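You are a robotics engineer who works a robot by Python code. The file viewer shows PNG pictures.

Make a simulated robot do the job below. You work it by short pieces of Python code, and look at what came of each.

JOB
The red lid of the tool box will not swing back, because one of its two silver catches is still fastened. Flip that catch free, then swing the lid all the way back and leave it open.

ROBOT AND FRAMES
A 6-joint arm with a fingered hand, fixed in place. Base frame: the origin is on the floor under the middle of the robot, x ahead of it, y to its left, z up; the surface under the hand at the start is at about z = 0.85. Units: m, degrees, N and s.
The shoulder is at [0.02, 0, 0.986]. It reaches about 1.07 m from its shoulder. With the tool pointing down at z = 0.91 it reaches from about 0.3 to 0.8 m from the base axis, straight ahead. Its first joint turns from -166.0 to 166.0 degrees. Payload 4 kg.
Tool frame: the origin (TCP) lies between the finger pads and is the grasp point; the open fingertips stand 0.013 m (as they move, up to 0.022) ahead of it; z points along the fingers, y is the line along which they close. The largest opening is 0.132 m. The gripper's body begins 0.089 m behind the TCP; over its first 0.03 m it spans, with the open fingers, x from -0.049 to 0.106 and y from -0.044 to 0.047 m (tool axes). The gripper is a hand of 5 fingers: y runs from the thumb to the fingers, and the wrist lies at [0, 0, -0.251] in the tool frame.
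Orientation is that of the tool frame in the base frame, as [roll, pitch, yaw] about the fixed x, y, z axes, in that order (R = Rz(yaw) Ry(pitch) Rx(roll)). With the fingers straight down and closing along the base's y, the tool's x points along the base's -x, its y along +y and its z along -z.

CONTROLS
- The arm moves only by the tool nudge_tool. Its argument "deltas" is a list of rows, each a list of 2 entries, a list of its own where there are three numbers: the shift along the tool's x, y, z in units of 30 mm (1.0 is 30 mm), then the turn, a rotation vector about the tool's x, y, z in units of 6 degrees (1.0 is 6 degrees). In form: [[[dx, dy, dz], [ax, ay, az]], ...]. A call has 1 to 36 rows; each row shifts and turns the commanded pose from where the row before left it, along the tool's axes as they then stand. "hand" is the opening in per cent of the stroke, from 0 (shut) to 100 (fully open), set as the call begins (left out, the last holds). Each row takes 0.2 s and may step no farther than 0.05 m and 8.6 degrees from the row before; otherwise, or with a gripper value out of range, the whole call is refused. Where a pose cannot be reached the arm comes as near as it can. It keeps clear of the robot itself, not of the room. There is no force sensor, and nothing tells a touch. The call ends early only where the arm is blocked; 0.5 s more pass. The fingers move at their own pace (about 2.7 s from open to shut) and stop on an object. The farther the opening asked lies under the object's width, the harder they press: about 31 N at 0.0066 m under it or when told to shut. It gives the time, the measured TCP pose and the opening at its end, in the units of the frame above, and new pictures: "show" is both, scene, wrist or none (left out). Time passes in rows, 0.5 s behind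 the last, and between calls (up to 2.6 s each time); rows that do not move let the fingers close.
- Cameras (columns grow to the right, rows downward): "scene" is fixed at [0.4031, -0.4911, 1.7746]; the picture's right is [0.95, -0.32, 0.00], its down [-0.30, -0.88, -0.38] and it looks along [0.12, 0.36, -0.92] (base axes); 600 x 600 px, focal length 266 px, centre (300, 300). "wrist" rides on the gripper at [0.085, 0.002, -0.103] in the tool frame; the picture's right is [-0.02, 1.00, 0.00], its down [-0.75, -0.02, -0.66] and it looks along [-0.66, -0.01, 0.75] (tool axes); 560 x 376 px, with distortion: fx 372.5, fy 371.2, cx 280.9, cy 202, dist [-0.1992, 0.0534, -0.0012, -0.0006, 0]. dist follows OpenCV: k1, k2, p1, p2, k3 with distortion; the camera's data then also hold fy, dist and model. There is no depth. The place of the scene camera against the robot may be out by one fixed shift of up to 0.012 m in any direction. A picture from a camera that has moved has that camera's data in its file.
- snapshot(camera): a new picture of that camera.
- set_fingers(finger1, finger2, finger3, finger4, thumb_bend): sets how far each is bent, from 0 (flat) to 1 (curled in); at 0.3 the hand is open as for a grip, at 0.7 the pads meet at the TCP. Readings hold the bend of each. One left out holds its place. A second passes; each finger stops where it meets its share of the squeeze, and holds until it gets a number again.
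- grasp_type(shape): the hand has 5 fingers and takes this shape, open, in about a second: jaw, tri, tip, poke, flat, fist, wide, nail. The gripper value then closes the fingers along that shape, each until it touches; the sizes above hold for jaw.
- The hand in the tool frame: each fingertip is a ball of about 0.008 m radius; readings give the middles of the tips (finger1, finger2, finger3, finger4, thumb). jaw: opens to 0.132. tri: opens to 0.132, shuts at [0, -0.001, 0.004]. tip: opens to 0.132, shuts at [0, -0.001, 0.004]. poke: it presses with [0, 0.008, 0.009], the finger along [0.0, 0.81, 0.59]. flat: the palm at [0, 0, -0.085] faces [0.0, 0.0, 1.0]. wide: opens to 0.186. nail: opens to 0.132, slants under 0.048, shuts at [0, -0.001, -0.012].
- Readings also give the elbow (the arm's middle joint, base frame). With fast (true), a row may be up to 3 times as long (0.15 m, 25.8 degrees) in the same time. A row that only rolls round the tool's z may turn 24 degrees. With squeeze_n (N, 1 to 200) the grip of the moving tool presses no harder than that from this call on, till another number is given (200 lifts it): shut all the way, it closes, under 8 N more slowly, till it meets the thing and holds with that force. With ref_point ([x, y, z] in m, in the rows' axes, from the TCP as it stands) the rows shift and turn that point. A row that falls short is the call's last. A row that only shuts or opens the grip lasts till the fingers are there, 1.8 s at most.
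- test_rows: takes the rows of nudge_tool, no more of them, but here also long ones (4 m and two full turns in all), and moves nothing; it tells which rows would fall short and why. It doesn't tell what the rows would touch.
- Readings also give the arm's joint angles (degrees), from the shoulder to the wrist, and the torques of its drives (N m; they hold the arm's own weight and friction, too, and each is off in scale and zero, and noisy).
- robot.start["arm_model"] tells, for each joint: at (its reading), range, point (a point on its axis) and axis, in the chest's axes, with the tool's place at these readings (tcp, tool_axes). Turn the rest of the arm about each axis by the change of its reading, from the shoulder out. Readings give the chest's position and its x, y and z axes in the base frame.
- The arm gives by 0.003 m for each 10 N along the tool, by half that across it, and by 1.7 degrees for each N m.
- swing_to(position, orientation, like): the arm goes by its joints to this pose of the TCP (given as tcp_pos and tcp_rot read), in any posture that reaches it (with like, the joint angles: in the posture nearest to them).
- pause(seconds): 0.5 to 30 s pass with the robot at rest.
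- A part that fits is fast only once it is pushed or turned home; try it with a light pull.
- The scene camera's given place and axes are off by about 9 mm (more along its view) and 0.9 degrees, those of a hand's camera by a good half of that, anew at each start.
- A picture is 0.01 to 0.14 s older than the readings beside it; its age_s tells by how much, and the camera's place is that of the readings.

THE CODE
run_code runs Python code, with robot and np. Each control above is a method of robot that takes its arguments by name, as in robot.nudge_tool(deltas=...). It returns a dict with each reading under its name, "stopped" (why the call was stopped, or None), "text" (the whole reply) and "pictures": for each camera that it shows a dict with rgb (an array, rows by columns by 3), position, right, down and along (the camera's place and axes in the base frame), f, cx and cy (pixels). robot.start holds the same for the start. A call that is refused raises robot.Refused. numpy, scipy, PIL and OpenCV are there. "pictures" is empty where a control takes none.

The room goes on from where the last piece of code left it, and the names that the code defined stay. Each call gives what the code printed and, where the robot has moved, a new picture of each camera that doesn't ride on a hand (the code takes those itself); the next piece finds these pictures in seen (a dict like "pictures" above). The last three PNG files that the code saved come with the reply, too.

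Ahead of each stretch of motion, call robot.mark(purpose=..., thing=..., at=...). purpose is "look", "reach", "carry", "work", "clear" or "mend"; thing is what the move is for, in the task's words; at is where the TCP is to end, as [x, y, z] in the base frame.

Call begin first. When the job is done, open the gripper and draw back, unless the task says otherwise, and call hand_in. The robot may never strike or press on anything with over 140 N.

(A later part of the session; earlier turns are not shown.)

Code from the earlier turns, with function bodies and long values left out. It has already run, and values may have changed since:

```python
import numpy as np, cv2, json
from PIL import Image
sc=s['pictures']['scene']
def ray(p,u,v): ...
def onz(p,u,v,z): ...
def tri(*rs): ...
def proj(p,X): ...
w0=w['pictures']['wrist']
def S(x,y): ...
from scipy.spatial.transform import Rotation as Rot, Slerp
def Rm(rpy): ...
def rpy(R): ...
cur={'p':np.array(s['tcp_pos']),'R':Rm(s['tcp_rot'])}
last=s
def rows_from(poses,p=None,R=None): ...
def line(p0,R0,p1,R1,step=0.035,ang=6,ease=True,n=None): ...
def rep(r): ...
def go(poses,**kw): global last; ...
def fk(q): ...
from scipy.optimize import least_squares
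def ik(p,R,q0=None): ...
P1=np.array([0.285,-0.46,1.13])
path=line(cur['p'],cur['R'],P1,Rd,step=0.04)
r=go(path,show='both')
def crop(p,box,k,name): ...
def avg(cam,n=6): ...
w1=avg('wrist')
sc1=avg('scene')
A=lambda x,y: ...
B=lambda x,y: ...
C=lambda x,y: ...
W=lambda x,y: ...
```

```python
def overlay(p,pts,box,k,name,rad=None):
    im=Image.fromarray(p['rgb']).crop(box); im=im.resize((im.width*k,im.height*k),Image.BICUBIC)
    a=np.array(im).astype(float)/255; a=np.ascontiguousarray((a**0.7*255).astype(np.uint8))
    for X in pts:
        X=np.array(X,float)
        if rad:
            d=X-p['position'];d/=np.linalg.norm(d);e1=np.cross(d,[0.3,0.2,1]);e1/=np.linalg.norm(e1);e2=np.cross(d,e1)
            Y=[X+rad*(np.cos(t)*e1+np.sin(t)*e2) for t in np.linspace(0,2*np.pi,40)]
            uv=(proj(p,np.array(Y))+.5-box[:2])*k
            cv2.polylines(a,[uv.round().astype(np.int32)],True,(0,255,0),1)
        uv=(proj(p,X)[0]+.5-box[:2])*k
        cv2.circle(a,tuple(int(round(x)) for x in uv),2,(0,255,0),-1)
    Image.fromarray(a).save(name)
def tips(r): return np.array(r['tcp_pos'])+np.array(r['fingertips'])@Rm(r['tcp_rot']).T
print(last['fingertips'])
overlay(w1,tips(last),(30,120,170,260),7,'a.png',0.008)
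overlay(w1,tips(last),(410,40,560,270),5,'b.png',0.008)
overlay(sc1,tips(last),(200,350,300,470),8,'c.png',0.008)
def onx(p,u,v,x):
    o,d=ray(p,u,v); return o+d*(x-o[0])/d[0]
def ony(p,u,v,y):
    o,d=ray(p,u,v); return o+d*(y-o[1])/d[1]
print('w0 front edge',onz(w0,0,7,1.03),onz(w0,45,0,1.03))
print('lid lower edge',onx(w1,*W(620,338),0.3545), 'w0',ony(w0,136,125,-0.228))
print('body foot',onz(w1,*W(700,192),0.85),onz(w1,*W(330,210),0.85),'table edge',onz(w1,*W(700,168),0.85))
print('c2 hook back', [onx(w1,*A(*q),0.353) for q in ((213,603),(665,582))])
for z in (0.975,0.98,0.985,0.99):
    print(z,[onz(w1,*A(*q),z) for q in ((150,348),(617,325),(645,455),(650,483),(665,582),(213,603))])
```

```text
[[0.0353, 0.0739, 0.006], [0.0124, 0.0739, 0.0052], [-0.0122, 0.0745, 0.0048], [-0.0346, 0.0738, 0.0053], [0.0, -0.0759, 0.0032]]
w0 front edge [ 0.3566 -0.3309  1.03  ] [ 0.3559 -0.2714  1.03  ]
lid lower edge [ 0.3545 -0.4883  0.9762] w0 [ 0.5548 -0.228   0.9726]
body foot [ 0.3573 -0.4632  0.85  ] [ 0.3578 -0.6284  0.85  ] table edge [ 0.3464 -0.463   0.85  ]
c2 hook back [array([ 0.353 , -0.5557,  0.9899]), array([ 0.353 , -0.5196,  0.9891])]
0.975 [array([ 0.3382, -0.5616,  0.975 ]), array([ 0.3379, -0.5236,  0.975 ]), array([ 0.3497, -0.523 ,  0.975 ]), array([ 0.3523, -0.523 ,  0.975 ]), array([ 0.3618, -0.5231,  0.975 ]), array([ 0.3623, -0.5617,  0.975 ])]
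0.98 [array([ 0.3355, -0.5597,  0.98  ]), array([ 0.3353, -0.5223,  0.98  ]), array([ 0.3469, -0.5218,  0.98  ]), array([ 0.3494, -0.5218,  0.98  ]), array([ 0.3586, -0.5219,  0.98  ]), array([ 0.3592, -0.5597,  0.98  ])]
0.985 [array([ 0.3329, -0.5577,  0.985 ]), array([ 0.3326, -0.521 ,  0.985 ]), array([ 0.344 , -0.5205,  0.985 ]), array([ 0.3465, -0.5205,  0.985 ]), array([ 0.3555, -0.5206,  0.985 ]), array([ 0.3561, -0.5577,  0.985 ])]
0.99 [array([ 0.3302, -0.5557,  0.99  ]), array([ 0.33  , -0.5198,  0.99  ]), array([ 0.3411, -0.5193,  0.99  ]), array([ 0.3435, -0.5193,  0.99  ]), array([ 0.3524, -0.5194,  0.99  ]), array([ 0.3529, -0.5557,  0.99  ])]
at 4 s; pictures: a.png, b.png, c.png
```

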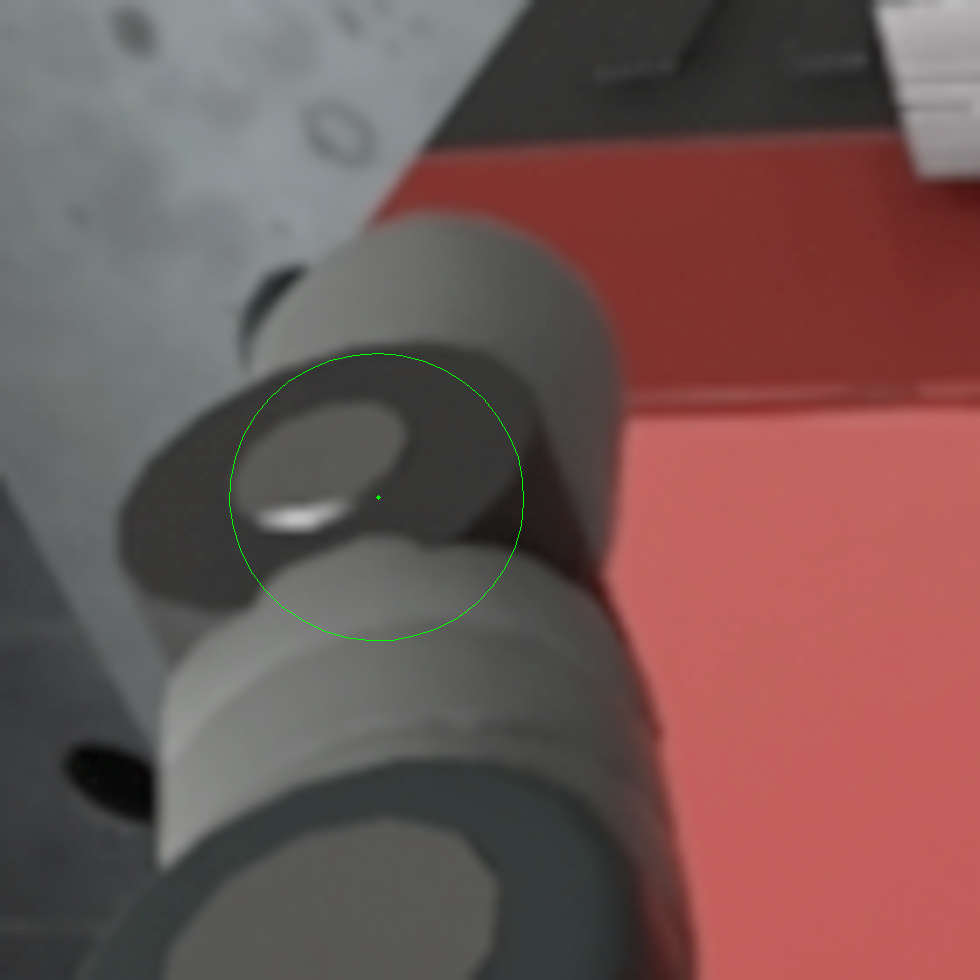

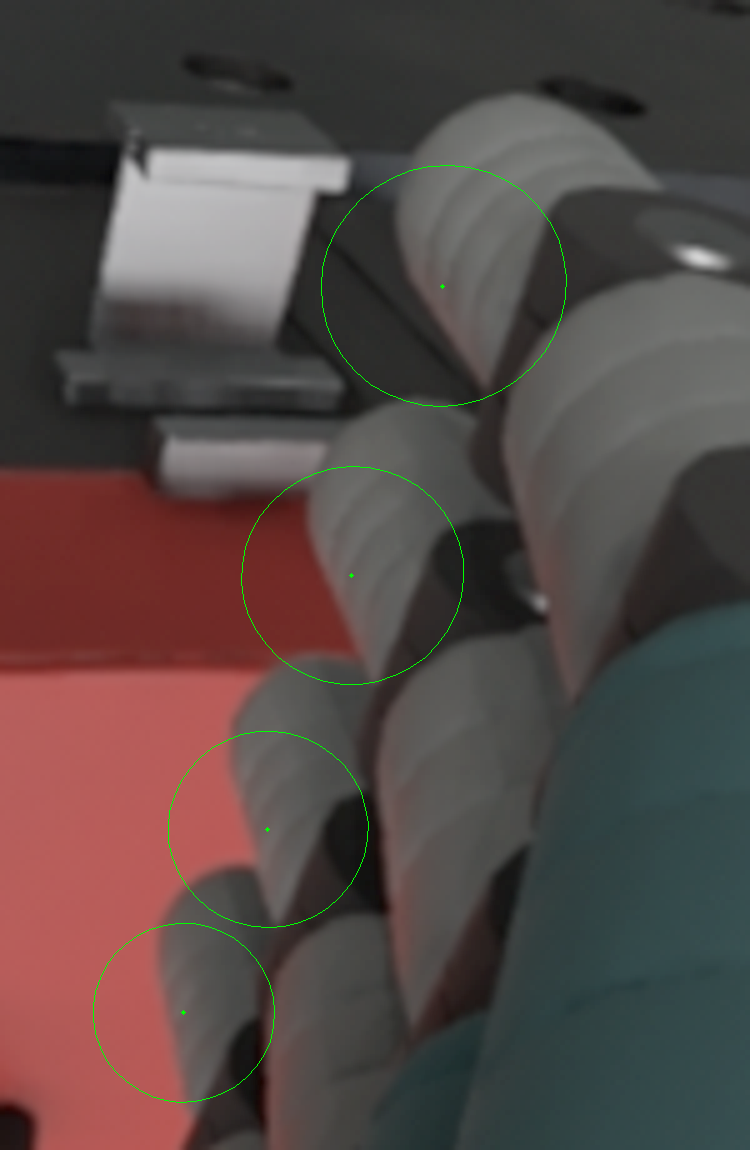

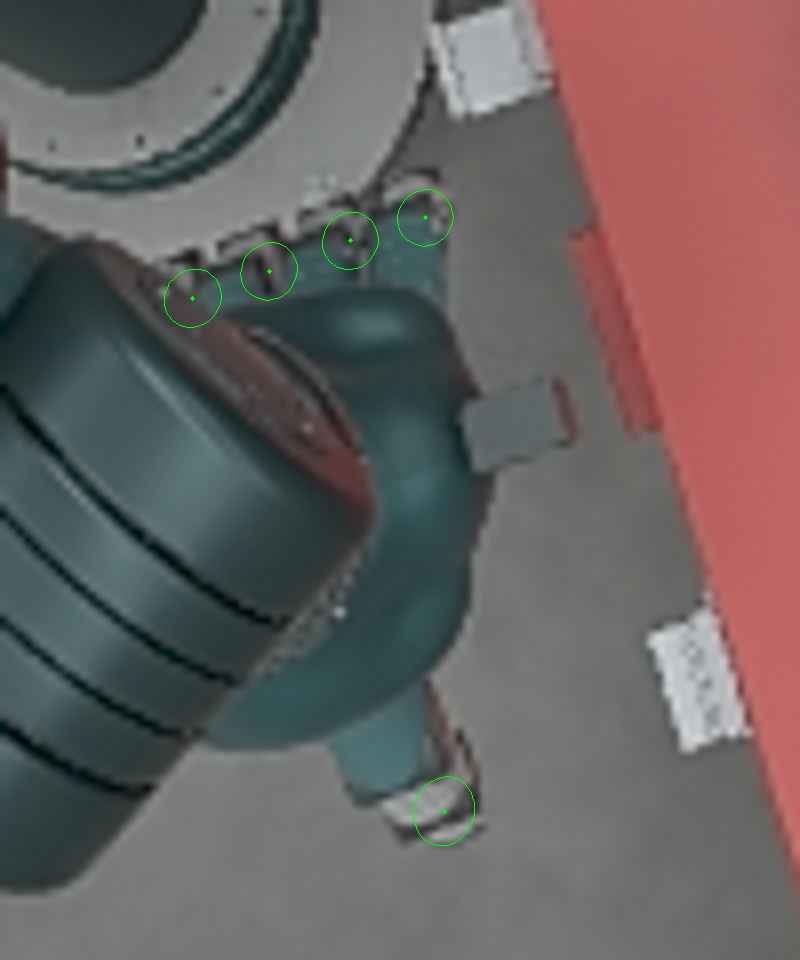

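```python
from scipy.ndimage import map_coordinates
def edge_pts(p,a,b,n=12,half=4,chan=None):
    im=p['rgb'].astype(float); g=(im[...,0]-im[...,1]) if chan is None else im@np.array(chan,float)
    a=np.array(a,float);b=np.array(b,float);t=(b-a)/np.linalg.norm(b-a);nn=np.array([-t[1],t[0]]);out=[]
    for x in np.linspace(0,1,n):
        c=a+(b-a)*x; ss=np.arange(-half,half+.01,.25)
        v=np.mean([map_coordinates(g,[(c[1]+ss*nn[1]+k*t[1]),(c[0]+ss*nn[0]+k*t[0])],order=1,mode='nearest') for k in (-1,0,1)],0)
        d=np.abs(np.gradient(v)); i=np.argmax(d); m=(np.abs(ss-ss[i])<=1.5)
        out.append(c+nn*np.sum(ss[m]*d[m]**2)/np.sum(d[m]**2))
    return np.array(out)
def lerp(a,b,t): return np.array(a)+(np.array(b)-np.array(a))*t
FL,BL,BR,FR=[S(*q) for q in ((189,201),(513,93),(806,808),(422,969))]
E=[] # (view, edge name, pts)
E.append(('sc','L',edge_pts(sc1,lerp(FL,BL,.1),lerp(FL,BL,.9),8,3)))
E.append(('sc','B',edge_pts(sc1,lerp(BL,BR,.05),lerp(BL,BR,.95),12,3)))
E.append(('sc','R',edge_pts(sc1,lerp(BR,FR,.1),lerp(BR,FR,.9),8,3)))
E.append(('sc','F',np.r_[edge_pts(sc1,lerp(FL,FR,.03),lerp(FL,FR,.14),4,3),edge_pts(sc1,lerp(FL,FR,.84),lerp(FL,FR,.97),4,3)]))
E.append(('w1','F',edge_pts(w1,W(320,448),W(1150,434),14,4,[1,1,1])))
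E.append(('w1','B',edge_pts(w1,W(430,813),W(1080,802),12,5)))
E.append(('w1','FRv',edge_pts(w1,(60+150/5-.5,40+515/5-.5),(60+125/5-.5,40+545/5-.5),3,2)))
E.append(('w1','Flow',np.r_[edge_pts(w1,W(250,353),W(380,348),4,3),edge_pts(w1,W(560,341),W(690,338),4,3),edge_pts(w1,W(960,335),W(1080,336),4,3)]))
E.append(('w0','B',edge_pts(w0,(5,153),(115,147),8,3)))
E.append(('w0','L',edge_pts(w0,(83,5),(121,138),10,4,[1,1,1])))
E.append(('w0','Llow',edge_pts(w0,(105,5),(134,118),8,3)))
E.append(('w0','F',edge_pts(w0,(2,7),(25,3.5),3,3,[1,1,1])))
E.append(('w0','BLv',edge_pts(w0,(126,141),(133,129),3,2)))
E.append(('w0','Lfoot',edge_pts(w0,(139,5),(155,85),6,3,[1,1,1])))
Cb=lambda x,y:(410+x/5-.5,40+y/5-.5); Ca=lambda x,y:(30+x/7-.5,120+y/7-.5)
TO=[[Cb(*q) for q in ((398,215),(402,185),(420,148),(450,118),(485,99),(520,94),(555,101))],
    [Cb(*q) for q in ((308,510),(315,475),(340,440),(380,410),(420,400))],
    [Cb(*q) for q in ((232,750),(240,710),(270,675),(310,655))],
    [Cb(*q) for q in ((158,950),(168,910),(200,877),(240,866))],
    [Ca(*q) for q in ((290,290),(360,235),(440,212),(520,228),(590,290),(620,370))]]
TIP1=tips(last); r1=last
PP={'c2m':[('w1',A(150,348)),('sc',C(405,1092))],'c2p':[('w1',A(617,325)),('sc',C(358,945))],
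    'c1m':[('w1',B(345,200)),('sc',C(115,298))],'c1p':[('w1',B(750,215)),('sc',C(85,180))],
    'tabm':[('w1',W(707,315)),('sc',C(338,697))],'tabp':[('w1',W(935,313)),('sc',C(260,450))]}
def fixcam(p,d):
    M=np.array([p['right'],p['down'],p['along']]).T
    q=dict(p); q['position']=np.array(p['position'])+M@d[:3]; N=M@Rot.from_rotvec(d[3:6]).as_matrix()
    q['right'],q['down'],q['along']=N.T; return q
def boxedges(b):
    xf,yc,yaw,D,Wd,zt,zl,z0,ins=b
    Rz=Rot.from_euler('z',yaw).as_matrix(); o=np.array([xf,yc,0]); P=lambda x,y,z:o+Rz@np.array([x,y,z])
    h=Wd/2
    return {'F':(P(0,-h,zt),P(0,h,zt)),'B':(P(D,-h,zt),P(D,h,zt)),'L':(P(0,h,zt),P(D,h,zt)),'R':(P(0,-h,zt),P(D,-h,zt)),
      'FRv':(P(0,-h,zt),P(0,-h,zl)),'BLv':(P(D,h,zt),P(D,h,zl)),'Flow':(P(0,-h,zl),P(0,h,zl)),'Llow':(P(0,h,zl),P(D,h,zl)),'Lfoot':(P(0,h-ins,z0),P(D,h-ins,z0))}
VIEWS={'w0':w0,'w1':w1,'sc':sc1}
def res(x,verbose=False):
    cams={k:fixcam(p,x[6:12] if k.startswith('sc') else x[:6]) for k,p in VIEWS.items()}
    ed=boxedges(x[12:21]); R=[]
    for v,n,pts in E:
        a,b=ed[n]; c=cams[v]; nn=np.cross(a-c['position'],b-c['position']); nn/=np.linalg.norm(nn)
        rr=[ray(c,*q)[1]@nn*c['f'] for q in pts]
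        if verbose: print(v,n,np.round(rr,1))
        R+=list(np.array(rr)/0.5/np.sqrt(len(pts)/3))
    for i,pts in enumerate(TO):
        rr=[]
        for q in pts:
            o,d=ray(cams['w1'],*q); rr.append(np.linalg.norm(np.cross(TIP1[i]-o,d))-(0.010 if i==4 else 0.008))
        if verbose: print('tip',i,np.round(np.array(rr)*1000,1))
        R+=list(np.array(rr)/0.0007)
    for n,obs in PP.items():
        X,_=tri(*[ray(cams[v],*q) for v,q in obs])
        rr=np.concatenate([proj(cams[v],X)[0]-q for v,q in obs])
        if verbose: print(n,X,np.round(rr,1))
        R+=list(rr/0.7)
    R+=list(x[:3]/0.004)+list(x[3:6]/np.radians(.35))+list(x[6:9]/0.008)+list(x[9:12]/np.radians(.6))+[(x[19]-0.85)/0.004,x[20]/0.002]
    return np.array(R)
x0=np.r_[np.zeros(12),0.356,-0.425,0,0.2,0.4,1.03,0.975,0.85,0]
sol=least_squares(res,x0,x_scale=0.01,loss='soft_l1'); X=sol.x
res(X,True); sd=np.sqrt(np.diag(np.linalg.inv(sol.jac.T@sol.jac)))
print('wrist',X[:3],np.degrees(X[3:6]),'scene',X[6:9],np.degrees(X[9:12]));print('box',X[12:],sd[12:])
```

```text
sc L [-0.1 -0.2 -0.1 -0.1 -0.2 -0.1 -0.2 -0.2]
sc B [ 0.2  0.1  0.1  0.1  0.1  0.1 -0.   0.   0.1  0.  -0.  -0. ]
sc R [0.1 0.  0.  0.1 0.1 0.1 0.1 0. ]
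sc F [-0.3 -0.2 -0.3 -0.2 -0.1 -0.1 -0.1 -0.1]
w1 F [-0.  -0.3  0.  -0.2 -0.1 -0.1 -0.4  0.  -0.4  0.2 -0.2  0.2 -0.3 -0. ]
w1 B [-0.5 -0.2  0.3  0.2 -0.  -0.1  0.   0.  -0.1  0.   0.1 -0. ]
w1 FRv [ 0.4 -0.  -0.3]
w1 Flow [ 0.2  0.1  0.1  0.   0.4  0.1  0.2 -0.1 -0.1 -0.2 -0.2  0.2]
w0 B [0.1 0.2 0.2 0.1 0.1 0.  0.3 0.3]
w0 L [ 0.1  0.1  0.1  0.  -0.  -0.   0.1 -0.2 -0.1 -0.2]
w0 Llow [-0.  -0.  -0.3 -0.1 -0.  -0.2 -0.2 -0.2]
w0 F [0.2 0.1 0.1]
w0 BLv [-0.3 -0.2 -0.2]
w0 Lfoot [-0.   0.1  0.   0.   0.   0.1]
tip 0 [-0.3 -0.3 -0.4 -0.5 -0.4 -0.4 -0.5]
tip 1 [ 0.2  0.  -0.4 -0.4 -0.4]
tip 2 [0.2 0.8 1.  1.2]
tip 3 [-0.3 -0.1  0.1  0. ]
tip 4 [ 0.4  0.3  0.6  0.5  0.  -0.4]
c2m [ 0.3345 -0.5603  0.9918] [ 0.2  0.  -0.   0. ]
c2p [ 0.3336 -0.5242  0.9931] [ 0.2  0.  -0.   0.1]
c1m [ 0.3144 -0.3362  0.9497] [ 0.1 -0.  -0.   0. ]
c1p [ 0.315  -0.2985  0.9473] [-0.2  0.1 -0.1 -0. ]
tabm [ 0.3464 -0.4651  0.9863] [ 0.1 -0.  -0.   0. ]
tabp [ 0.3453 -0.3965  0.9885] [-0.7  0.1 -0.1 -0.2]
wrist [-0.0056  0.0055  0.0017] [0.2035 0.1429 0.1219] scene [0.001  0.0072 0.0157] [-0.5141 -0.1387  0.5703]
box [ 0.36   -0.4305 -0.0011  0.1988  0.398   1.0318  0.9768  0.8514  0.001 ] [0.0008 0.001  0.0022 0.0007 0.0009 0.001  0.0014 0.0037 0.0015]
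at 4 s; pictures: none, as the robot has not moved
```

```python
fw=lambda p:fixcam(p,X[:6]); fs=lambda p:fixcam(p,X[6:12])
W1=fw(w1);W0=fw(w0);SC=fs(sc1)
yc=X[13]
print('catch2 side y=-0.524')
for n,q in dict(tabfront=(617,325),tabfront_low=(617,312),seam1=(645,455),seam2=(650,483),hookback=(665,582),platebot=(725,183)).items(): print(n,ony(W1,*A(*q),-0.5238),onz(W1,*A(*q),0.992))
print('other side y=-0.560')
for n,q in dict(tabfront=(150,348),hookback=(213,603),platebot=(315,203)).items(): print(n,ony(W1,*A(*q),-0.5603))
print('hinge mount',[onx(W1,*A(*q),0.355) for q in ((835,265),(825,320))],onx(W1,*A(828,380),0.361))
print('catch1 side y=-0.3365')
for n,q in dict(tabend=(270,105),hookouter=(345,200),hookinner=(345,258),plateend=(300,195),platefoot=(228,590)).items(): print(n,ony(W1,*B(*q),-0.3365))
print('catch1 side y=-0.3005')
for n,q in dict(tabend=(650,122),hookouter=(750,215),hookinner=(742,280),platefoot=(603,600)).items(): print(n,ony(W1,*B(*q),-0.3000))
print('keeper', [ony(W1,*B(*q),-0.3365) for q in ((355,735),(385,775),(370,890))],onx(W1,*B(370,890),0.36))
T=lambda x,y:(260+x/5-.5,40+y/5-.5)
print('lip', onx(W1,*T(340,498),0.36),[onx(W1,*T(340,v),0.345) for v in (401,428)], onx(W1,*T(120,498),0.36),onx(W1,*T(565,495),0.36))
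print('scene lip',onz(SC,*C(338,697),0.984),onz(SC,*C(260,450),0.984))
print('handle feet',onz(W1,*W(598,675),1.032),onz(W1,*W(1024,665),1.032))
print('handle bar',[onx(W1,*W(*q),0.4595) for q in ((820,721),(820,740),(820,760))])
```

```text
catch2 side y=-0.524
tabfront [ 0.3325 -0.5238  0.9951] [ 0.3341 -0.5246  0.992 ]
tabfront_low [ 0.3317 -0.5238  0.9945] [ 0.3331 -0.5244  0.992 ]
seam1 [ 0.3446 -0.5238  0.9931] [ 0.3452 -0.5241  0.992 ]
seam2 [ 0.3471 -0.5238  0.993 ] [ 0.3476 -0.524   0.992 ]
hookback [ 0.3556 -0.5238  0.9934] [ 0.3565 -0.5241  0.992 ]
platebot [ 0.343  -0.5238  0.9503] [ 0.323  -0.5151  0.992 ]
other side y=-0.560
tabfront [ 0.3342 -0.5603  0.9921]
hookback [ 0.3568 -0.5603  0.9922]
platebot [ 0.3447 -0.5603  0.9472]
hinge mount [array([ 0.355 , -0.5167,  0.9426]), array([ 0.355 , -0.5164,  0.9528])] [ 0.361  -0.5168  0.9524]
catch1 side y=-0.3365
tabend [ 0.3132 -0.3365  0.9311]
hookouter [ 0.3142 -0.3365  0.9504]
hookinner [ 0.3183 -0.3365  0.9528]
plateend [ 0.3174 -0.3365  0.9412]
platefoot [ 0.3534 -0.3365  0.9438]
catch1 side y=-0.3005
tabend [ 0.3136 -0.3     0.9293]
hookouter [ 0.3138 -0.3     0.9503]
hookinner [ 0.319  -0.3     0.9518]
platefoot [ 0.3537 -0.3     0.9434]
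keeper [array([ 0.3504, -0.3365,  0.9754]), array([ 0.3501, -0.3365,  0.9824]), array([ 0.3593, -0.3365,  0.9851])] [ 0.36   -0.3359  0.984 ]
lip [ 0.36   -0.4299  0.9848] [array([ 0.345 , -0.4303,  0.9806]), array([ 0.345 , -0.4312,  0.9891])] [ 0.36   -0.4645  0.9838] [ 0.36   -0.3939  0.9843]
scene lip [ 0.3462 -0.465   0.984 ] [ 0.3451 -0.3965  0.984 ]
handle feet [ 0.4612 -0.5055  1.032 ] [ 0.4614 -0.355   1.032 ]
handle bar [array([ 0.4595, -0.4303,  1.0543]), array([ 0.4595, -0.431 ,  1.0619]), array([ 0.4595, -0.4317,  1.0696])]
at 4 s; pictures: none, as the robot has not moved
```

```python
def Rt(phi,psi=0):
    f=np.radians(phi); R=np.array([[0,1,0],[np.cos(f),0,np.sin(f)],[np.sin(f),0,-np.cos(f)]]).T
    return R@Rot.from_euler('y',psi,degrees=True).as_matrix()
print(np.linalg.det(Rt(20)), Rt(0,20)[:,2])
FT=np.array([0,0.0742,0.005])
q=[60,17,0,83,0,79,-60]
for phi,c in ((15,(0.34,1.04)),(15,(0.34,1.0)),(30,(0.34,1.0)),(45,(0.31,0.97)),(60,(0.305,0.95))):
    R=Rt(phi);p=np.array([c[0],-0.542,c[1]])-R@FT; q,e=ik(p,R,q);print('catch',phi,p,q,e)
for psi in (0,-15,-25):
  for phi in (50,60,70,80):
    R=Rt(phi,psi);p=np.array([0.349,-0.43,0.968])-R@np.array([0,-0.05,0.01]); print('lip',psi,phi,p,ik(p,R,q))
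H=np.array([0.559,0,0.977])
def lidpt(a,u,v,y=-0.43):
    a=np.radians(a); return np.array([H[0]-u*np.cos(a)+v*np.sin(a),y,H[2]+u*np.sin(a)+v*np.cos(a)])
for psi in (0,-15,-25):
  for a,phi in ((30,55),(60,40),(90,20),(105,15),(115,15),(125,15)):
    R=Rt(phi,psi);p=lidpt(a,0.175,0.025); print('lid',psi,a,phi,p,ik(p,R,[40,30,0,60,0,80,-40]))
```

```text
1.0 [ 0.      0.342  -0.9397]
catch 15 [ 0.267  -0.542   1.0256] [ 75.5  26.3   0.   88.2 -28.6  58.4 -50.1] 0.0
catch 15 [ 0.267  -0.542   0.9856] [ 75.   27.8   0.   92.3 -24.7  53.3 -54.2] 0.0
catch 30 [ 0.2732 -0.542   0.9672] [ 82.4  30.    0.   97.7 -40.4  40.1 -52.5] 0.0
catch 45 [ 0.254  -0.542   0.9211] [ 91.1  36.9   0.  104.1 -52.6  27.1 -60.8] 0.0
catch 60 [ 0.2636 -0.542   0.8882] [ 95.3  46.6   0.  105.8 -64.8  17.6 -67.8] 0.0
lip 0 50 [ 0.3735 -0.43    1.0127] (array([ 77.7,  22.2,   0. , 116.4, -51.8,  17.6, -50.3]), 0.0)
lip 0 60 [ 0.3653 -0.43    1.0163] (array([ 82.9,  25.5,   0. , 120.2, -61.1,  11.1, -56.7]), 0.0)
lip 0 70 [ 0.3567 -0.43    1.0184] (array([ 87.2,  30.5,   0. , 123.4, -70.8,   6.3, -64.5]), 0.0)
lip 0 80 [ 0.3478 -0.43    1.019 ] (array([ 90.3,  37. ,   0. , 125.8, -80.5,   3.3, -73. ]), 0.0)
lip -15 50 [ 0.3737 -0.4274  1.0125] (array([ 72.8,  15.3,   0. , 127.5, -39.1,   0.2, -52.1]), 0.0)
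lip -15 60 [ 0.3656 -0.4274  1.0161] (array([ 79.3,  19.1,   0. , 131.7, -51.2,  -7. , -59.5]), 0.0)
lip -15 70 [ 0.357  -0.4274  1.0183] (array([ 84.8,  25.2,   0. , 135.5, -64.3, -12.2, -69.6]), 0.0)
lip -15 80 [ 0.3482 -0.4274  1.0189] (array([ 88.9,  33.3,   0. , 138.7, -77.8, -14.5, -81.7]), 0.0)
lip -25 50 [ 0.3742 -0.4258  1.0121] (array([ 67. ,  12.2,   0. , 133.5, -29.1, -12.4, -49.1]), 0.0)
lip -25 60 [ 0.3662 -0.4258  1.0158] (array([ 74.4,  16. ,   0. , 137.8, -43.4, -20.7, -57.5]), 0.0)
lip -25 70 [ 0.3576 -0.4258  1.0181] (array([ 81.2,  22.8,   0. , 142. , -60.3, -26.6, -70.6]), 0.0)
lip -25 80 [ 0.3488 -0.4258  1.0188] (array([ 86.1,  32.7,   0. , 146.1, -79. , -28.6, -87.9]), 0.0)
lid 0 30 55 [ 0.4199 -0.43    1.0862] (array([ 74.2,  19.8,   0. , 109.1, -55.9,  17.8, -39.4]), 0.0)
lid 0 60 40 [ 0.4932 -0.43    1.1411] (array([ 60.7,  20.9,   0. ,  86.9, -46.4,  39.3, -20.1]), 0.0)
lid 0 90 20 [ 0.584 -0.43   1.152] (array([ 48.3,  39.8,   0. ,  43.7, -59.8,  73.2,  12.5]), 5.13)
lid 0 105 15 [ 0.6284 -0.43    1.1396] (array([ 42.3,  42.8,   0. ,  40. , -42.4,  78.2,   1.2]), 16.84)
lid 0 115 15 [ 0.6556 -0.43    1.125 ] (array([ 40.2,  45.8,   0. ,  36.5, -38. ,  78.5,  -1. ]), 18.82)
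lid 0 125 15 [ 0.6799 -0.43    1.106 ] (array([ 38.6,  49. ,   0. ,  33.2, -34.7,  78.5,  -2.8]), 19.81)
lid -15 30 55 [ 0.4199 -0.43    1.0862] (array([ 68.6,  12.2,   0. , 119.9, -40. ,   3.2, -41.5]), 0.0)
lid -15 60 40 [ 0.4932 -0.43    1.1411] (array([ 52.8,  13. ,   0. ,  98.8, -22.6,  28.1, -29.4]), 0.0)
lid -15 90 20 [ 0.584 -0.43   1.152] (array([ 37.1,  27.3,   0. ,  67.8,   0.8,  60.1, -35.2]), 0.0)
lid -15 105 15 [ 0.6284 -0.43    1.1396] (array([ 31.9,  36.4,   0. ,  52.7,  14.7,  69.8, -44.7]), 0.0)
lid -15 115 15 [ 0.6556 -0.43    1.125 ] (array([ 30.4,  40.8,   0. ,  46.8,  17.6,  71.3, -46.1]), 0.0)
lid -15 125 15 [ 0.6799 -0.43    1.106 ] (array([ 29.1,  45. ,   0. ,  41.5,  20. ,  72.2, -47.3]), 0.0)
lid -25 30 55 [ 0.4199 -0.43    1.0862] (array([ 62.4,   8.6,   0. , 125.4, -27.8,  -7.2, -38.8]), 0.0)
lid -25 60 40 [ 0.4932 -0.43    1.1411] (array([ 46.2,  10. ,   0. , 104.5,  -7.8,  19.8, -31.2]), 0.0)
lid -25 90 20 [ 0.584 -0.43   1.152] (array([ 31.1,  25. ,   0. ,  74. ,  18.3,  50. , -43.9]), 0.0)
lid -25 105 15 [ 0.6284 -0.43    1.1396] (array([ 26.6,  34.3,   0. ,  58.9,  31.4,  58.4, -54.1]), 0.0)
lid -25 115 15 [ 0.6556 -0.43    1.125 ] (array([ 25.2,  38.7,   0. ,  53.2,  33.9,  59.6, -55.5]), 0.0)
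lid -25 125 15 [ 0.6799 -0.43    1.106 ] (array([ 24.2,  42.8,   0. ,  48.2,  35.6,  60.2, -56.3]), 0.0)
at 4 s; pictures: none, as the robot has not moved
```

```python
def clearance(poses,ft=None):
    ft=np.array(last['fingertips']) if ft is None else ft; out=[]
    for p,R in poses:
        t=p+ft@R.T
        d=np.hypot(np.maximum(0.36-t[:,0],0),np.maximum(t[:,2]-1.032,0))-0.009
        out.append(d.min())
    return np.array(out)
R2=Rt(20); P2=np.array([0.337,-0.542,1.02])-R2@FT
n=14; t=np.arange(1,n+1)/n; sm=lambda t:0.4*t+0.6*(3*t*t-2*t**3)
sl=Slerp([0,1],Rot.from_matrix([cur['R'],R2]))
path=[]
for x in t:
    a=min(1,x*1.0); p=cur['p']+(P2-cur['p'])*np.array([sm(min(1,x*1.3)),sm(x),sm(x)**1.4])
    path.append((p,sl(0.75*a+0.25*(3*a*a-2*a**3)).as_matrix()))
print(P2,clearance(path)); rows=rows_from(path); print(max(np.linalg.norm(r_[1])*6 for r_ in rows))
tr=robot.test_rows(deltas=rows)['text'];print(tr)
if 'every row' in tr and clearance(path).min()>0.01:
    robot.mark(purpose='reach',thing='fastened silver catch',at=[float(x) for x in P2])
    r=go(path,show='both'); w2=avg('wrist'); r2=r
    W2=fw(w2)
    prof=[(0.334,0.992),(0.357,0.992),(0.345,0.992),(0.345,0.947),(0.356,0.95),(0.36,1.032),(0.36,0.977)]
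    pts=[(x,y,z) for y in (-0.524,-0.560) for x,z in prof]
    overlay(W2,pts,(260,20,560,280),4,'a.png')
    Image.fromarray(w2['rgb']).resize((1120,752),Image.LANCZOS).save('b.png')
```

```text
[ 0.2656 -0.542   0.9993] [0.0904 0.0875 0.0832 0.0773 0.0698 0.0609 0.0509 0.04   0.0288 0.0186
 0.0109 0.0086 0.0112 0.0138]
7.354280989765723
every row is in reach
fingertips at the last pose, as now bent (base frame): [[0.337, -0.508, 1.02], [0.337, -0.531, 1.02], [0.337, -0.555, 1.02], [0.337, -0.578, 1.02], [0.196, -0.543, 0.971]]
at 4 s; pictures: scene
```

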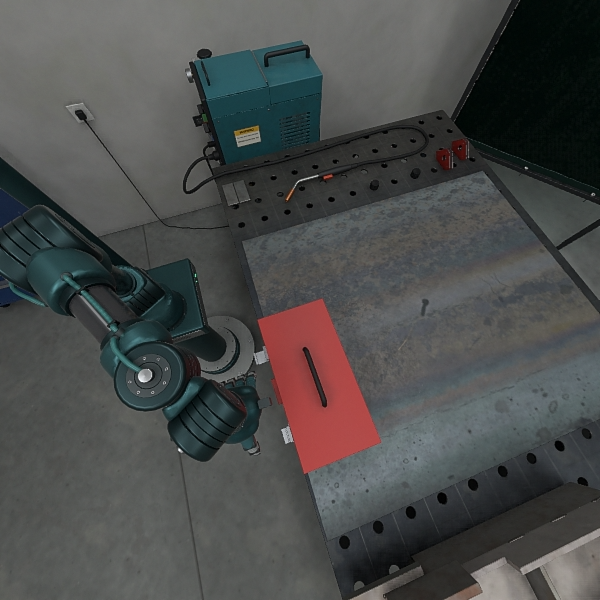

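```python
path=[]
for x in t:
    a=min(1,x*1.08); p=cur['p']+(P2-cur['p'])*np.array([sm(min(1,x*1.3)),sm(x),sm(x)**1.7])+np.array([-0.008,0,0])*np.sin(np.pi*x**2)
    path.append((p,sl(0.8*a+0.2*(3*a*a-2*a**3)).as_matrix()))
print(P2,clearance(path)); rows=rows_from(path); print(max(np.linalg.norm(r_[1])*6 for r_ in rows))
tr=robot.test_rows(deltas=rows)['text'];print(tr)
if 'every row' in tr and clearance(path).min()>0.012:
    robot.mark(purpose='reach',thing='fastened silver catch',at=[float(x) for x in P2])
    r=go(path,show='both'); w2=avg('wrist'); r2=r
    W2=fw(w2)
    prof=[(0.334,0.992),(0.357,0.992),(0.345,0.992),(0.345,0.947),(0.356,0.95),(0.36,1.032),(0.36,0.977)]
    pts=[(x,y,z) for y in (-0.524,-0.560) for x,z in prof]
    overlay(W2,pts,(260,20,560,280),4,'a.png')
    Image.fromarray(w2['rgb']).resize((1120,752),Image.LANCZOS).save('b.png')
```

```text
[ 0.2656 -0.542   0.9993] [0.0912 0.0899 0.0876 0.084  0.0785 0.0712 0.062  0.0515 0.0404 0.03
 0.0218 0.0176 0.0171 0.0138]
7.779542635655844
every row is in reach
fingertips at the last pose, as now bent (base frame): [[0.337, -0.508, 1.02], [0.337, -0.531, 1.02], [0.337, -0.555, 1.02], [0.337, -0.578, 1.02], [0.196, -0.543, 0.971]]
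{'stopped': None, 'clock': 7.0, 'tcp_pos': [0.266, -0.5425, 0.9985], 'tcp_rot': [160.2, 0.0, 90.3], 'width': 0.1317, 'shape': 'jaw', 'bend': [0.3, 0.3, 0.3, 0.3, 0.3], 'joint angles': [78.1, 27.4, 0.0, 92.2, -32.3, 51.7, -51.2], 'joint torques': [-0.08, -24.53, -0.49, -8.55, -0.4, -0.34, 0.0]}
err [ 0.0004 -0.0005 -0.0008] [-0.0005  0.2     0.3   ]
at 7 s; pictures: scene, a.png, b.png
```

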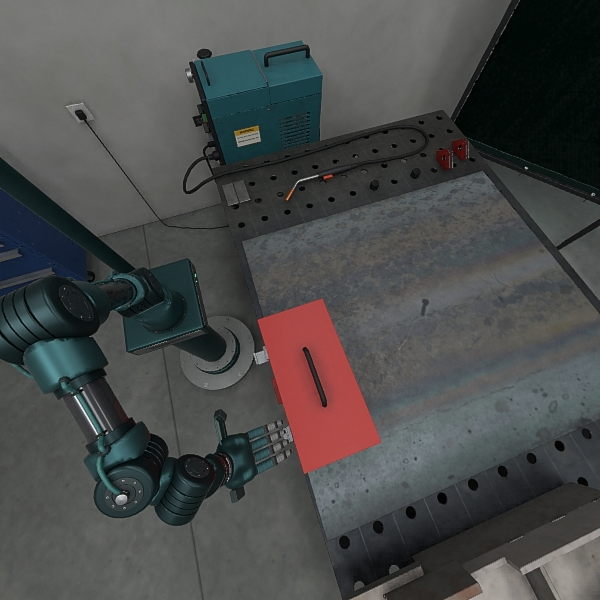

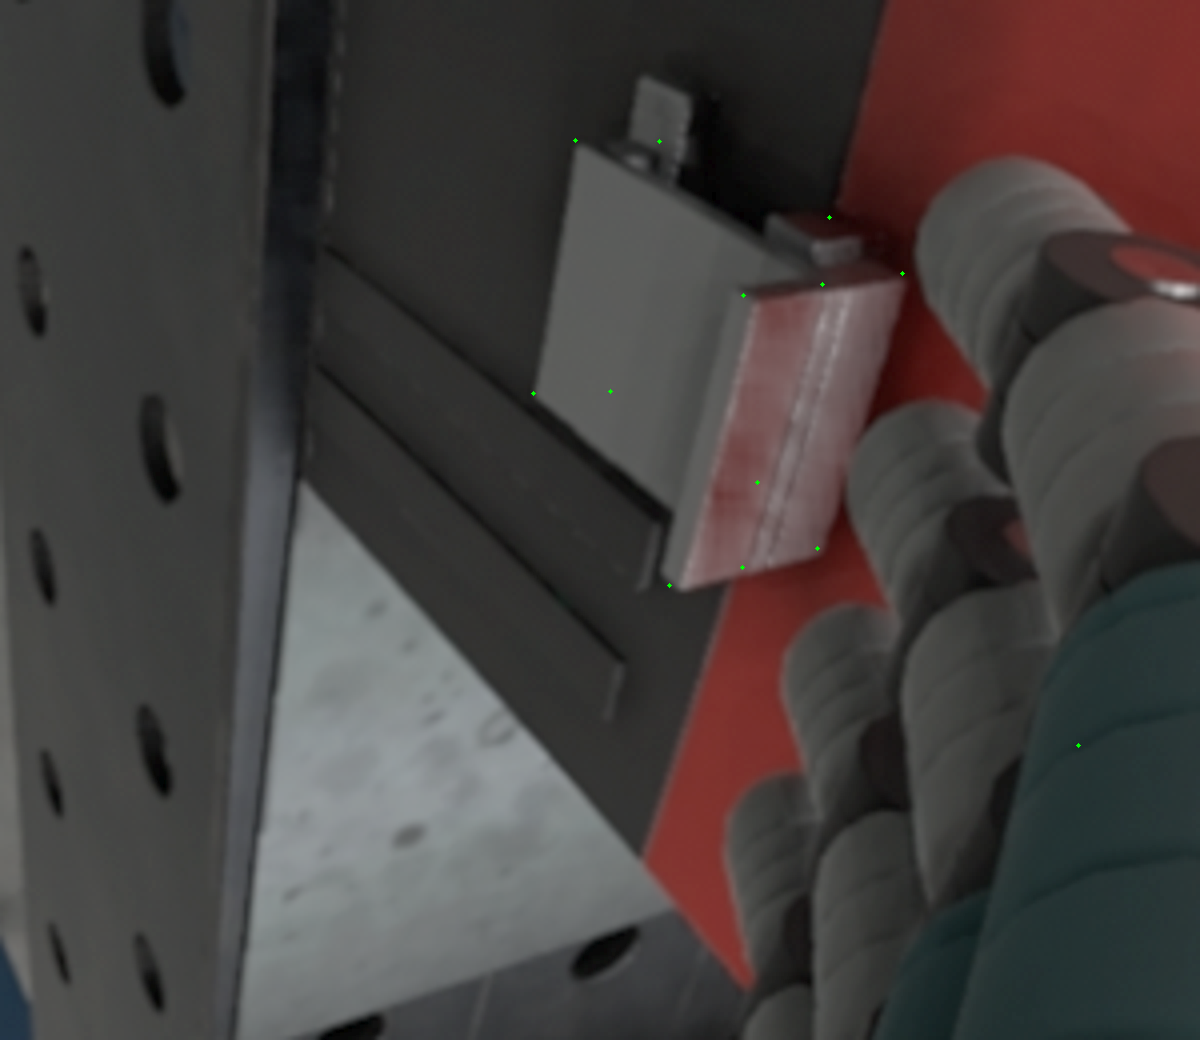

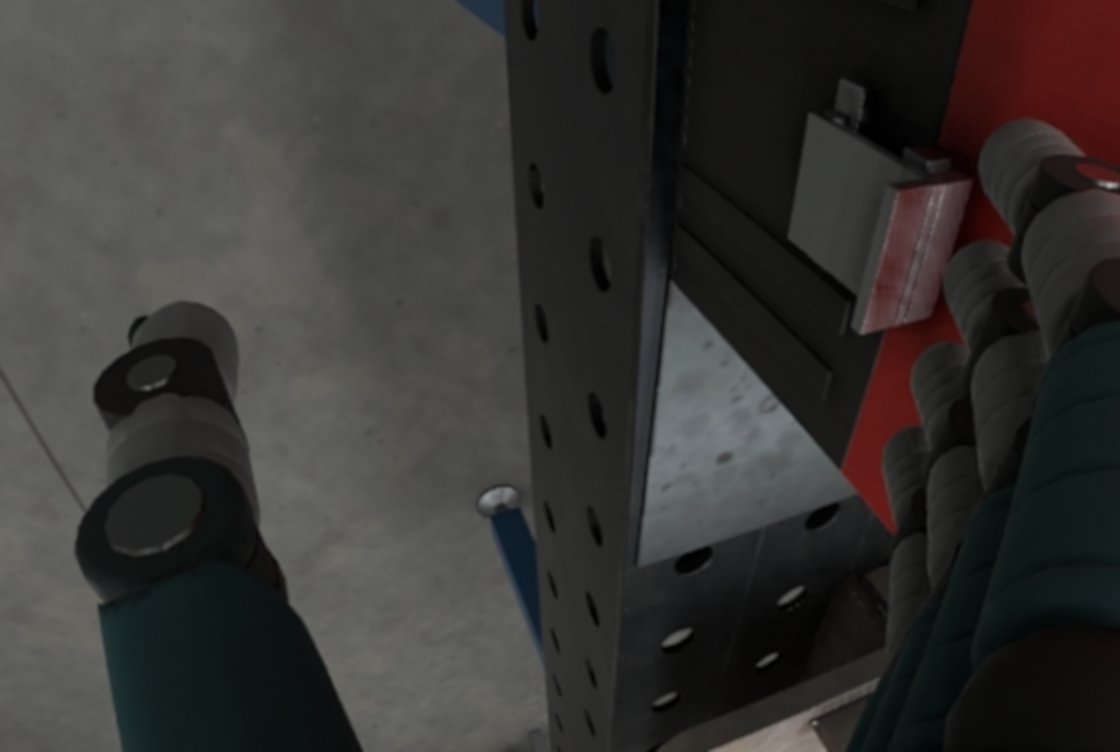

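```python
D=lambda x,y:(260+x/4-.5,20+y/4-.5)
for n,a,b in (('tab+y',(617,325),(756,297)),('tab-y',(150,348),(682,590)),('hook+y',(665,582),(903,278)),('hook-y',(213,603),(820,553)),('foot+y',(725,183),(577,143)),('foot-y',(315,203),(535,397)),('mount',(835,265),(642,76))):
    print(n,tri(ray(W1,*A(*a)),ray(W2,*D(*b))))
print('pin',ony(W2,*D(640,157),-0.5235),ony(W2,*D(640,157),-0.522))
print(tips(last))
crop(w2,(385,25,500,125),10,'a.png')
```

```text
tab+y (array([ 0.3333, -0.5236,  0.9942]), [0.0005, 0.0005])
tab-y (array([ 0.3332, -0.559 ,  0.9946]), [0.0004, 0.0004])
hook+y (array([ 0.3556, -0.5238,  0.9934]), [0.0, 0.0])
hook-y (array([ 0.3562, -0.5598,  0.9933]), [0.0001, 0.0001])
foot+y (array([ 0.344 , -0.524 ,  0.9485]), [0.0003, 0.0003])
foot-y (array([ 0.344 , -0.5597,  0.9486]), [0.0001, 0.0001])
mount (array([ 0.3512, -0.5153,  0.9501]), [0.0001, 0.0001])
pin [ 0.3486 -0.5235  0.9556] [ 0.3455 -0.522   0.9591]
[[ 0.3374 -0.5068  1.0179]
 [ 0.3372 -0.5297  1.0186]
 [ 0.3378 -0.5543  1.0192]
 [ 0.3374 -0.5767  1.0185]
 [ 0.1957 -0.5429  0.9698]]
at 7 s; pictures: a.png
```

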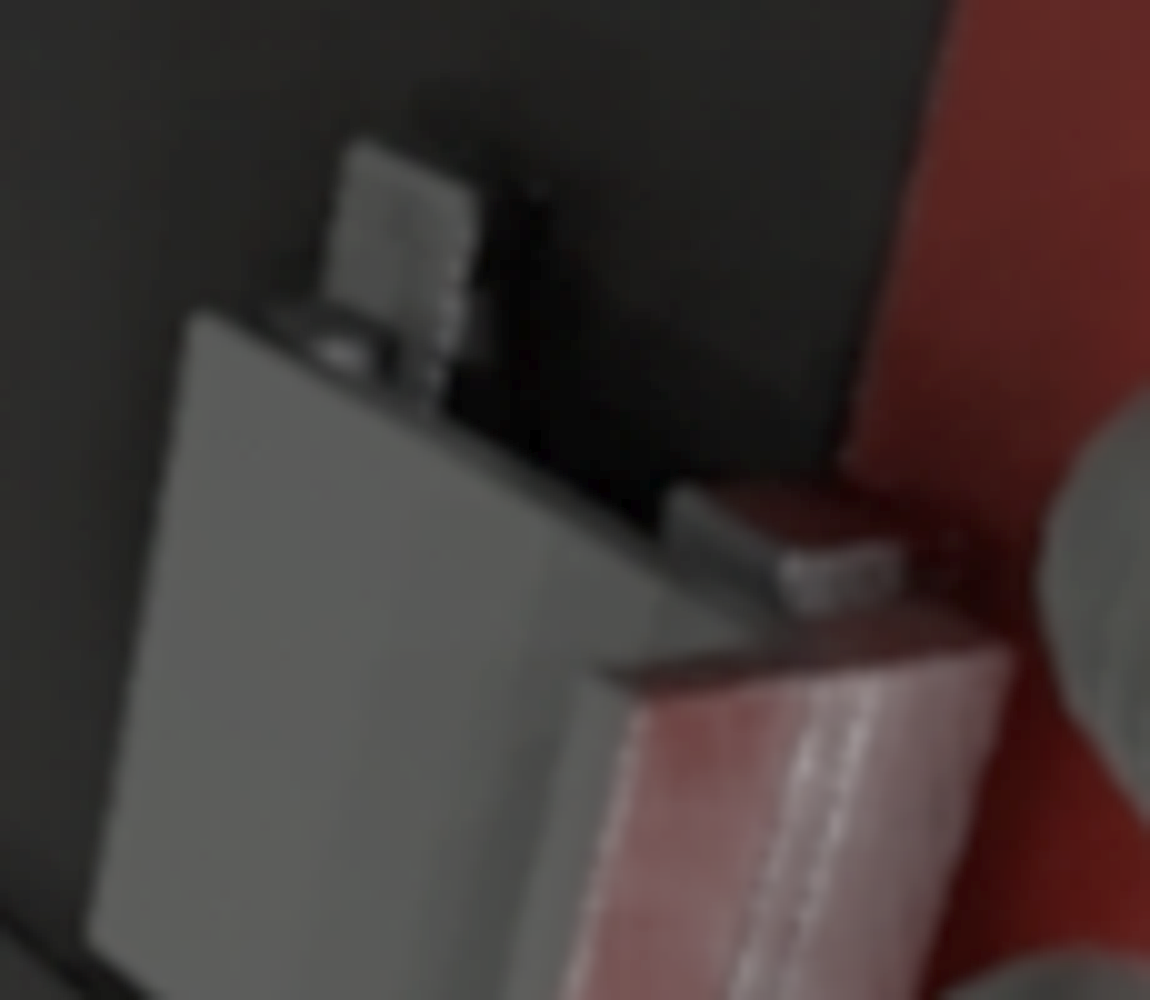

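```python
HC=np.array([0.350,-0.542,0.953])
def catch_pose(th,pre=0.0022):
    phi=20+0.35*th; R=Rt(phi); a=np.radians(th)
    sb=0.0122-0.008*np.radians(th-(phi-20)); h=0.0488-pre
    c=HC+sb*np.array([-np.cos(a),0,-np.sin(a)])+h*np.array([-np.sin(a),0,np.cos(a)])
    return c-R@FT,R
pa,Ra=catch_pose(0,-0.003); pb,Rb=catch_pose(0)
path=line(cur['p'],cur['R'],pa,Ra,n=2,ease=False)+[(pb,Rb)]+[catch_pose(th) for th in (4,11,19,28,37,45)]
for p,R in path: print(p+R@FT)
robot.mark(purpose='work',thing='fastened silver catch',at=[float(x) for x in catch_pose(90)[0]])
r=go(path,show='both'); w3=avg('wrist',3); r3=r; print(tips(r), r['fingertips'])
crop(w3,(300,20,560,280),4,'a.png')
```

```text
[ 0.3374 -0.542   1.0124]
[ 0.3378 -0.542   1.0048]
[ 0.3378 -0.542   0.9996]
[ 0.3349 -0.542   0.9987]
[ 0.3301 -0.542   0.9966]
[ 0.3249 -0.542   0.9937]
[ 0.3196 -0.542   0.9896]
[ 0.3149 -0.542   0.9849]
[ 0.3113 -0.542   0.9802]
{'stopped': None, 'clock': 9.2, 'tcp_pos': [0.2484, -0.5428, 0.9406], 'tcp_rot': [144.4, 0.0, 90.1], 'width': 0.1318, 'shape': 'jaw', 'bend': [0.3, 0.3, 0.3, 0.3, 0.3], 'joint angles': [87.6, 32.5, 0.0, 101.5, -45.0, 34.7, -57.5], 'joint torques': [0.61, -25.32, -0.22, -7.1, -1.17, -0.48, 0.04]}
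err [ 0.0002 -0.0008 -0.0003] [-0.0001  0.15    0.1   ]
[[ 0.3119 -0.5074  0.9787]
 [ 0.3122 -0.5307  0.9782]
 [ 0.3121 -0.5548  0.9791]
 [ 0.3116 -0.5773  0.9793]
 [ 0.1885 -0.5429  0.8938]] [[0.0353, 0.0739, 0.006], [0.012, 0.0738, 0.0066], [-0.0121, 0.0742, 0.0058], [-0.0346, 0.0738, 0.0053], [0.0, -0.0759, 0.0032]]
at 9 s; pictures: scene, a.png
```

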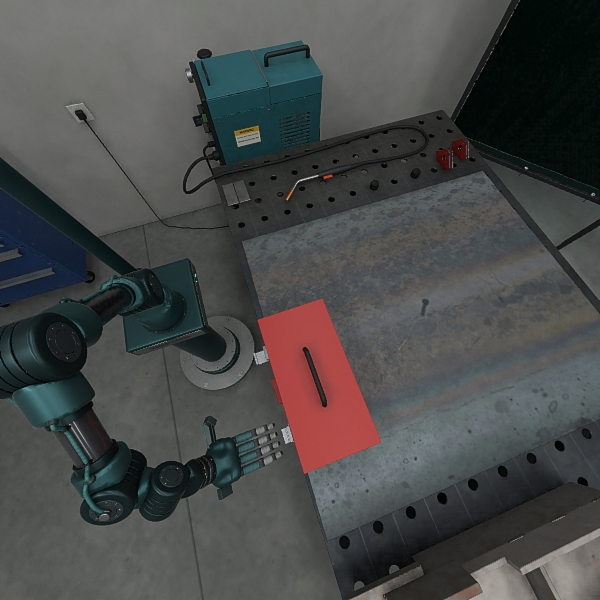

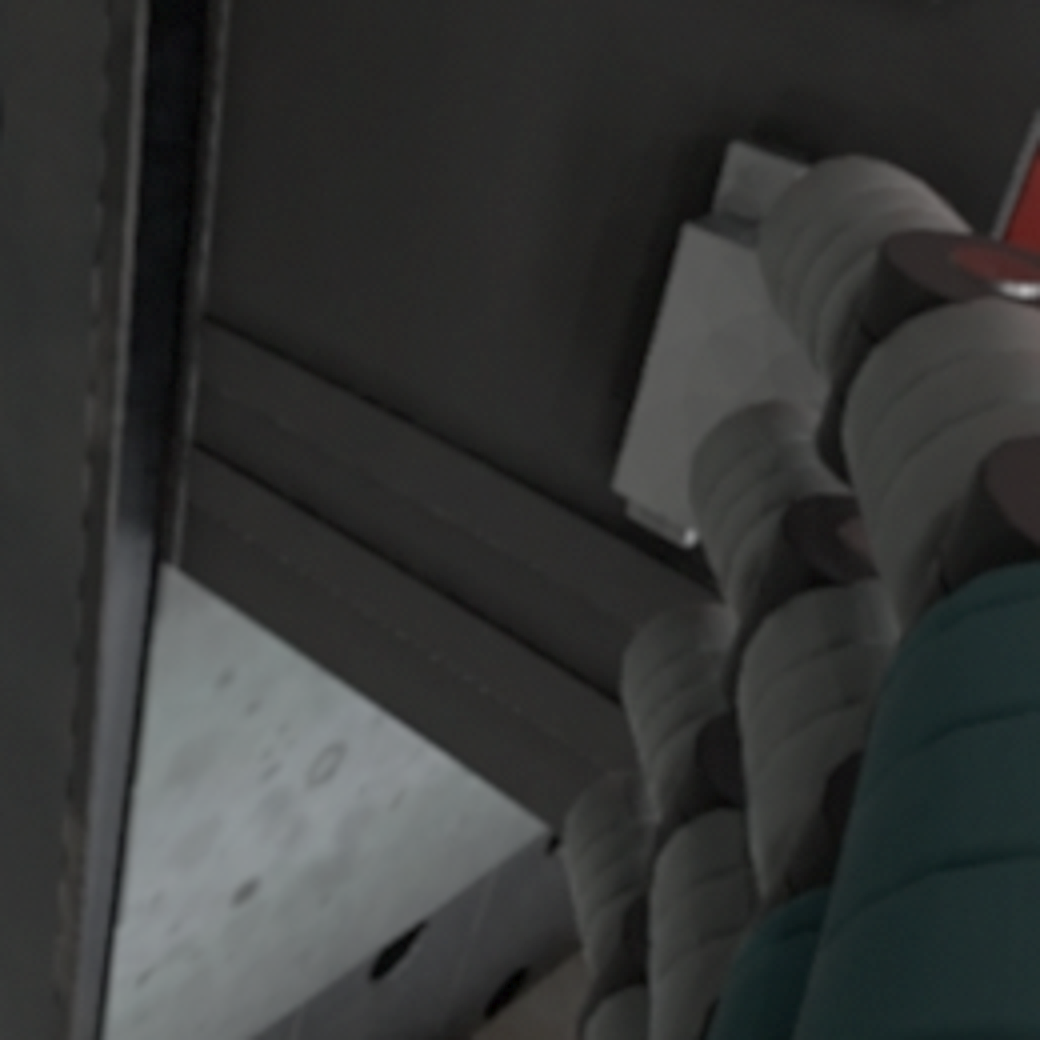

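```python
sc3=avg('scene',5)
a=np.concatenate([np.array(Image.fromarray(p['rgb']).crop((255,410,305,460)).resize((600,600),Image.BICUBIC)) for p in (sc1,sc3)],1)
Image.fromarray(a).save('b.png')
prof=[(0.3333,0.994),(0.356,0.9935),(0.344,0.9485),(0.36,0.977)]
overlay(fw(w3),[(x,y,z) for y in (-0.5238,-0.5597) for x,z in prof],(380,30,560,210),6,'a.png')
print(r['text'])
```

```text
clock: 9.2
tcp_pos: [0.2484, -0.5428, 0.9406]
tcp_rot: [144.4, 0.0, 90.1]
width: 0.1318
shape: jaw
bend: [0.3, 0.3, 0.3, 0.3, 0.3]
fingertips: [[0.0353, 0.0739, 0.006], [0.012, 0.0738, 0.0066], [-0.0121, 0.0742, 0.0058], [-0.0346, 0.0738, 0.0053], [0.0, -0.0759, 0.0032]]
joint angles: [87.6, 32.5, 0.0, 101.5, -45.0, 34.7, -57.5]
joint torques: [0.61, -25.32, -0.22, -7.1, -1.17, -0.48, 0.04]
elbow: [0.0323, -0.2779, 1.3479]
joints allow a turn about the tool's z of: [230.0, -110.0]
chest position: [0.0004, -0.0002, 0.9858]
chest axes: [[1.0, 0.0, 0.0], [0.0, 1.0, 0.0], [0.0, 0.0, 1.0]]
at 9 s; pictures: b.png, a.png
```

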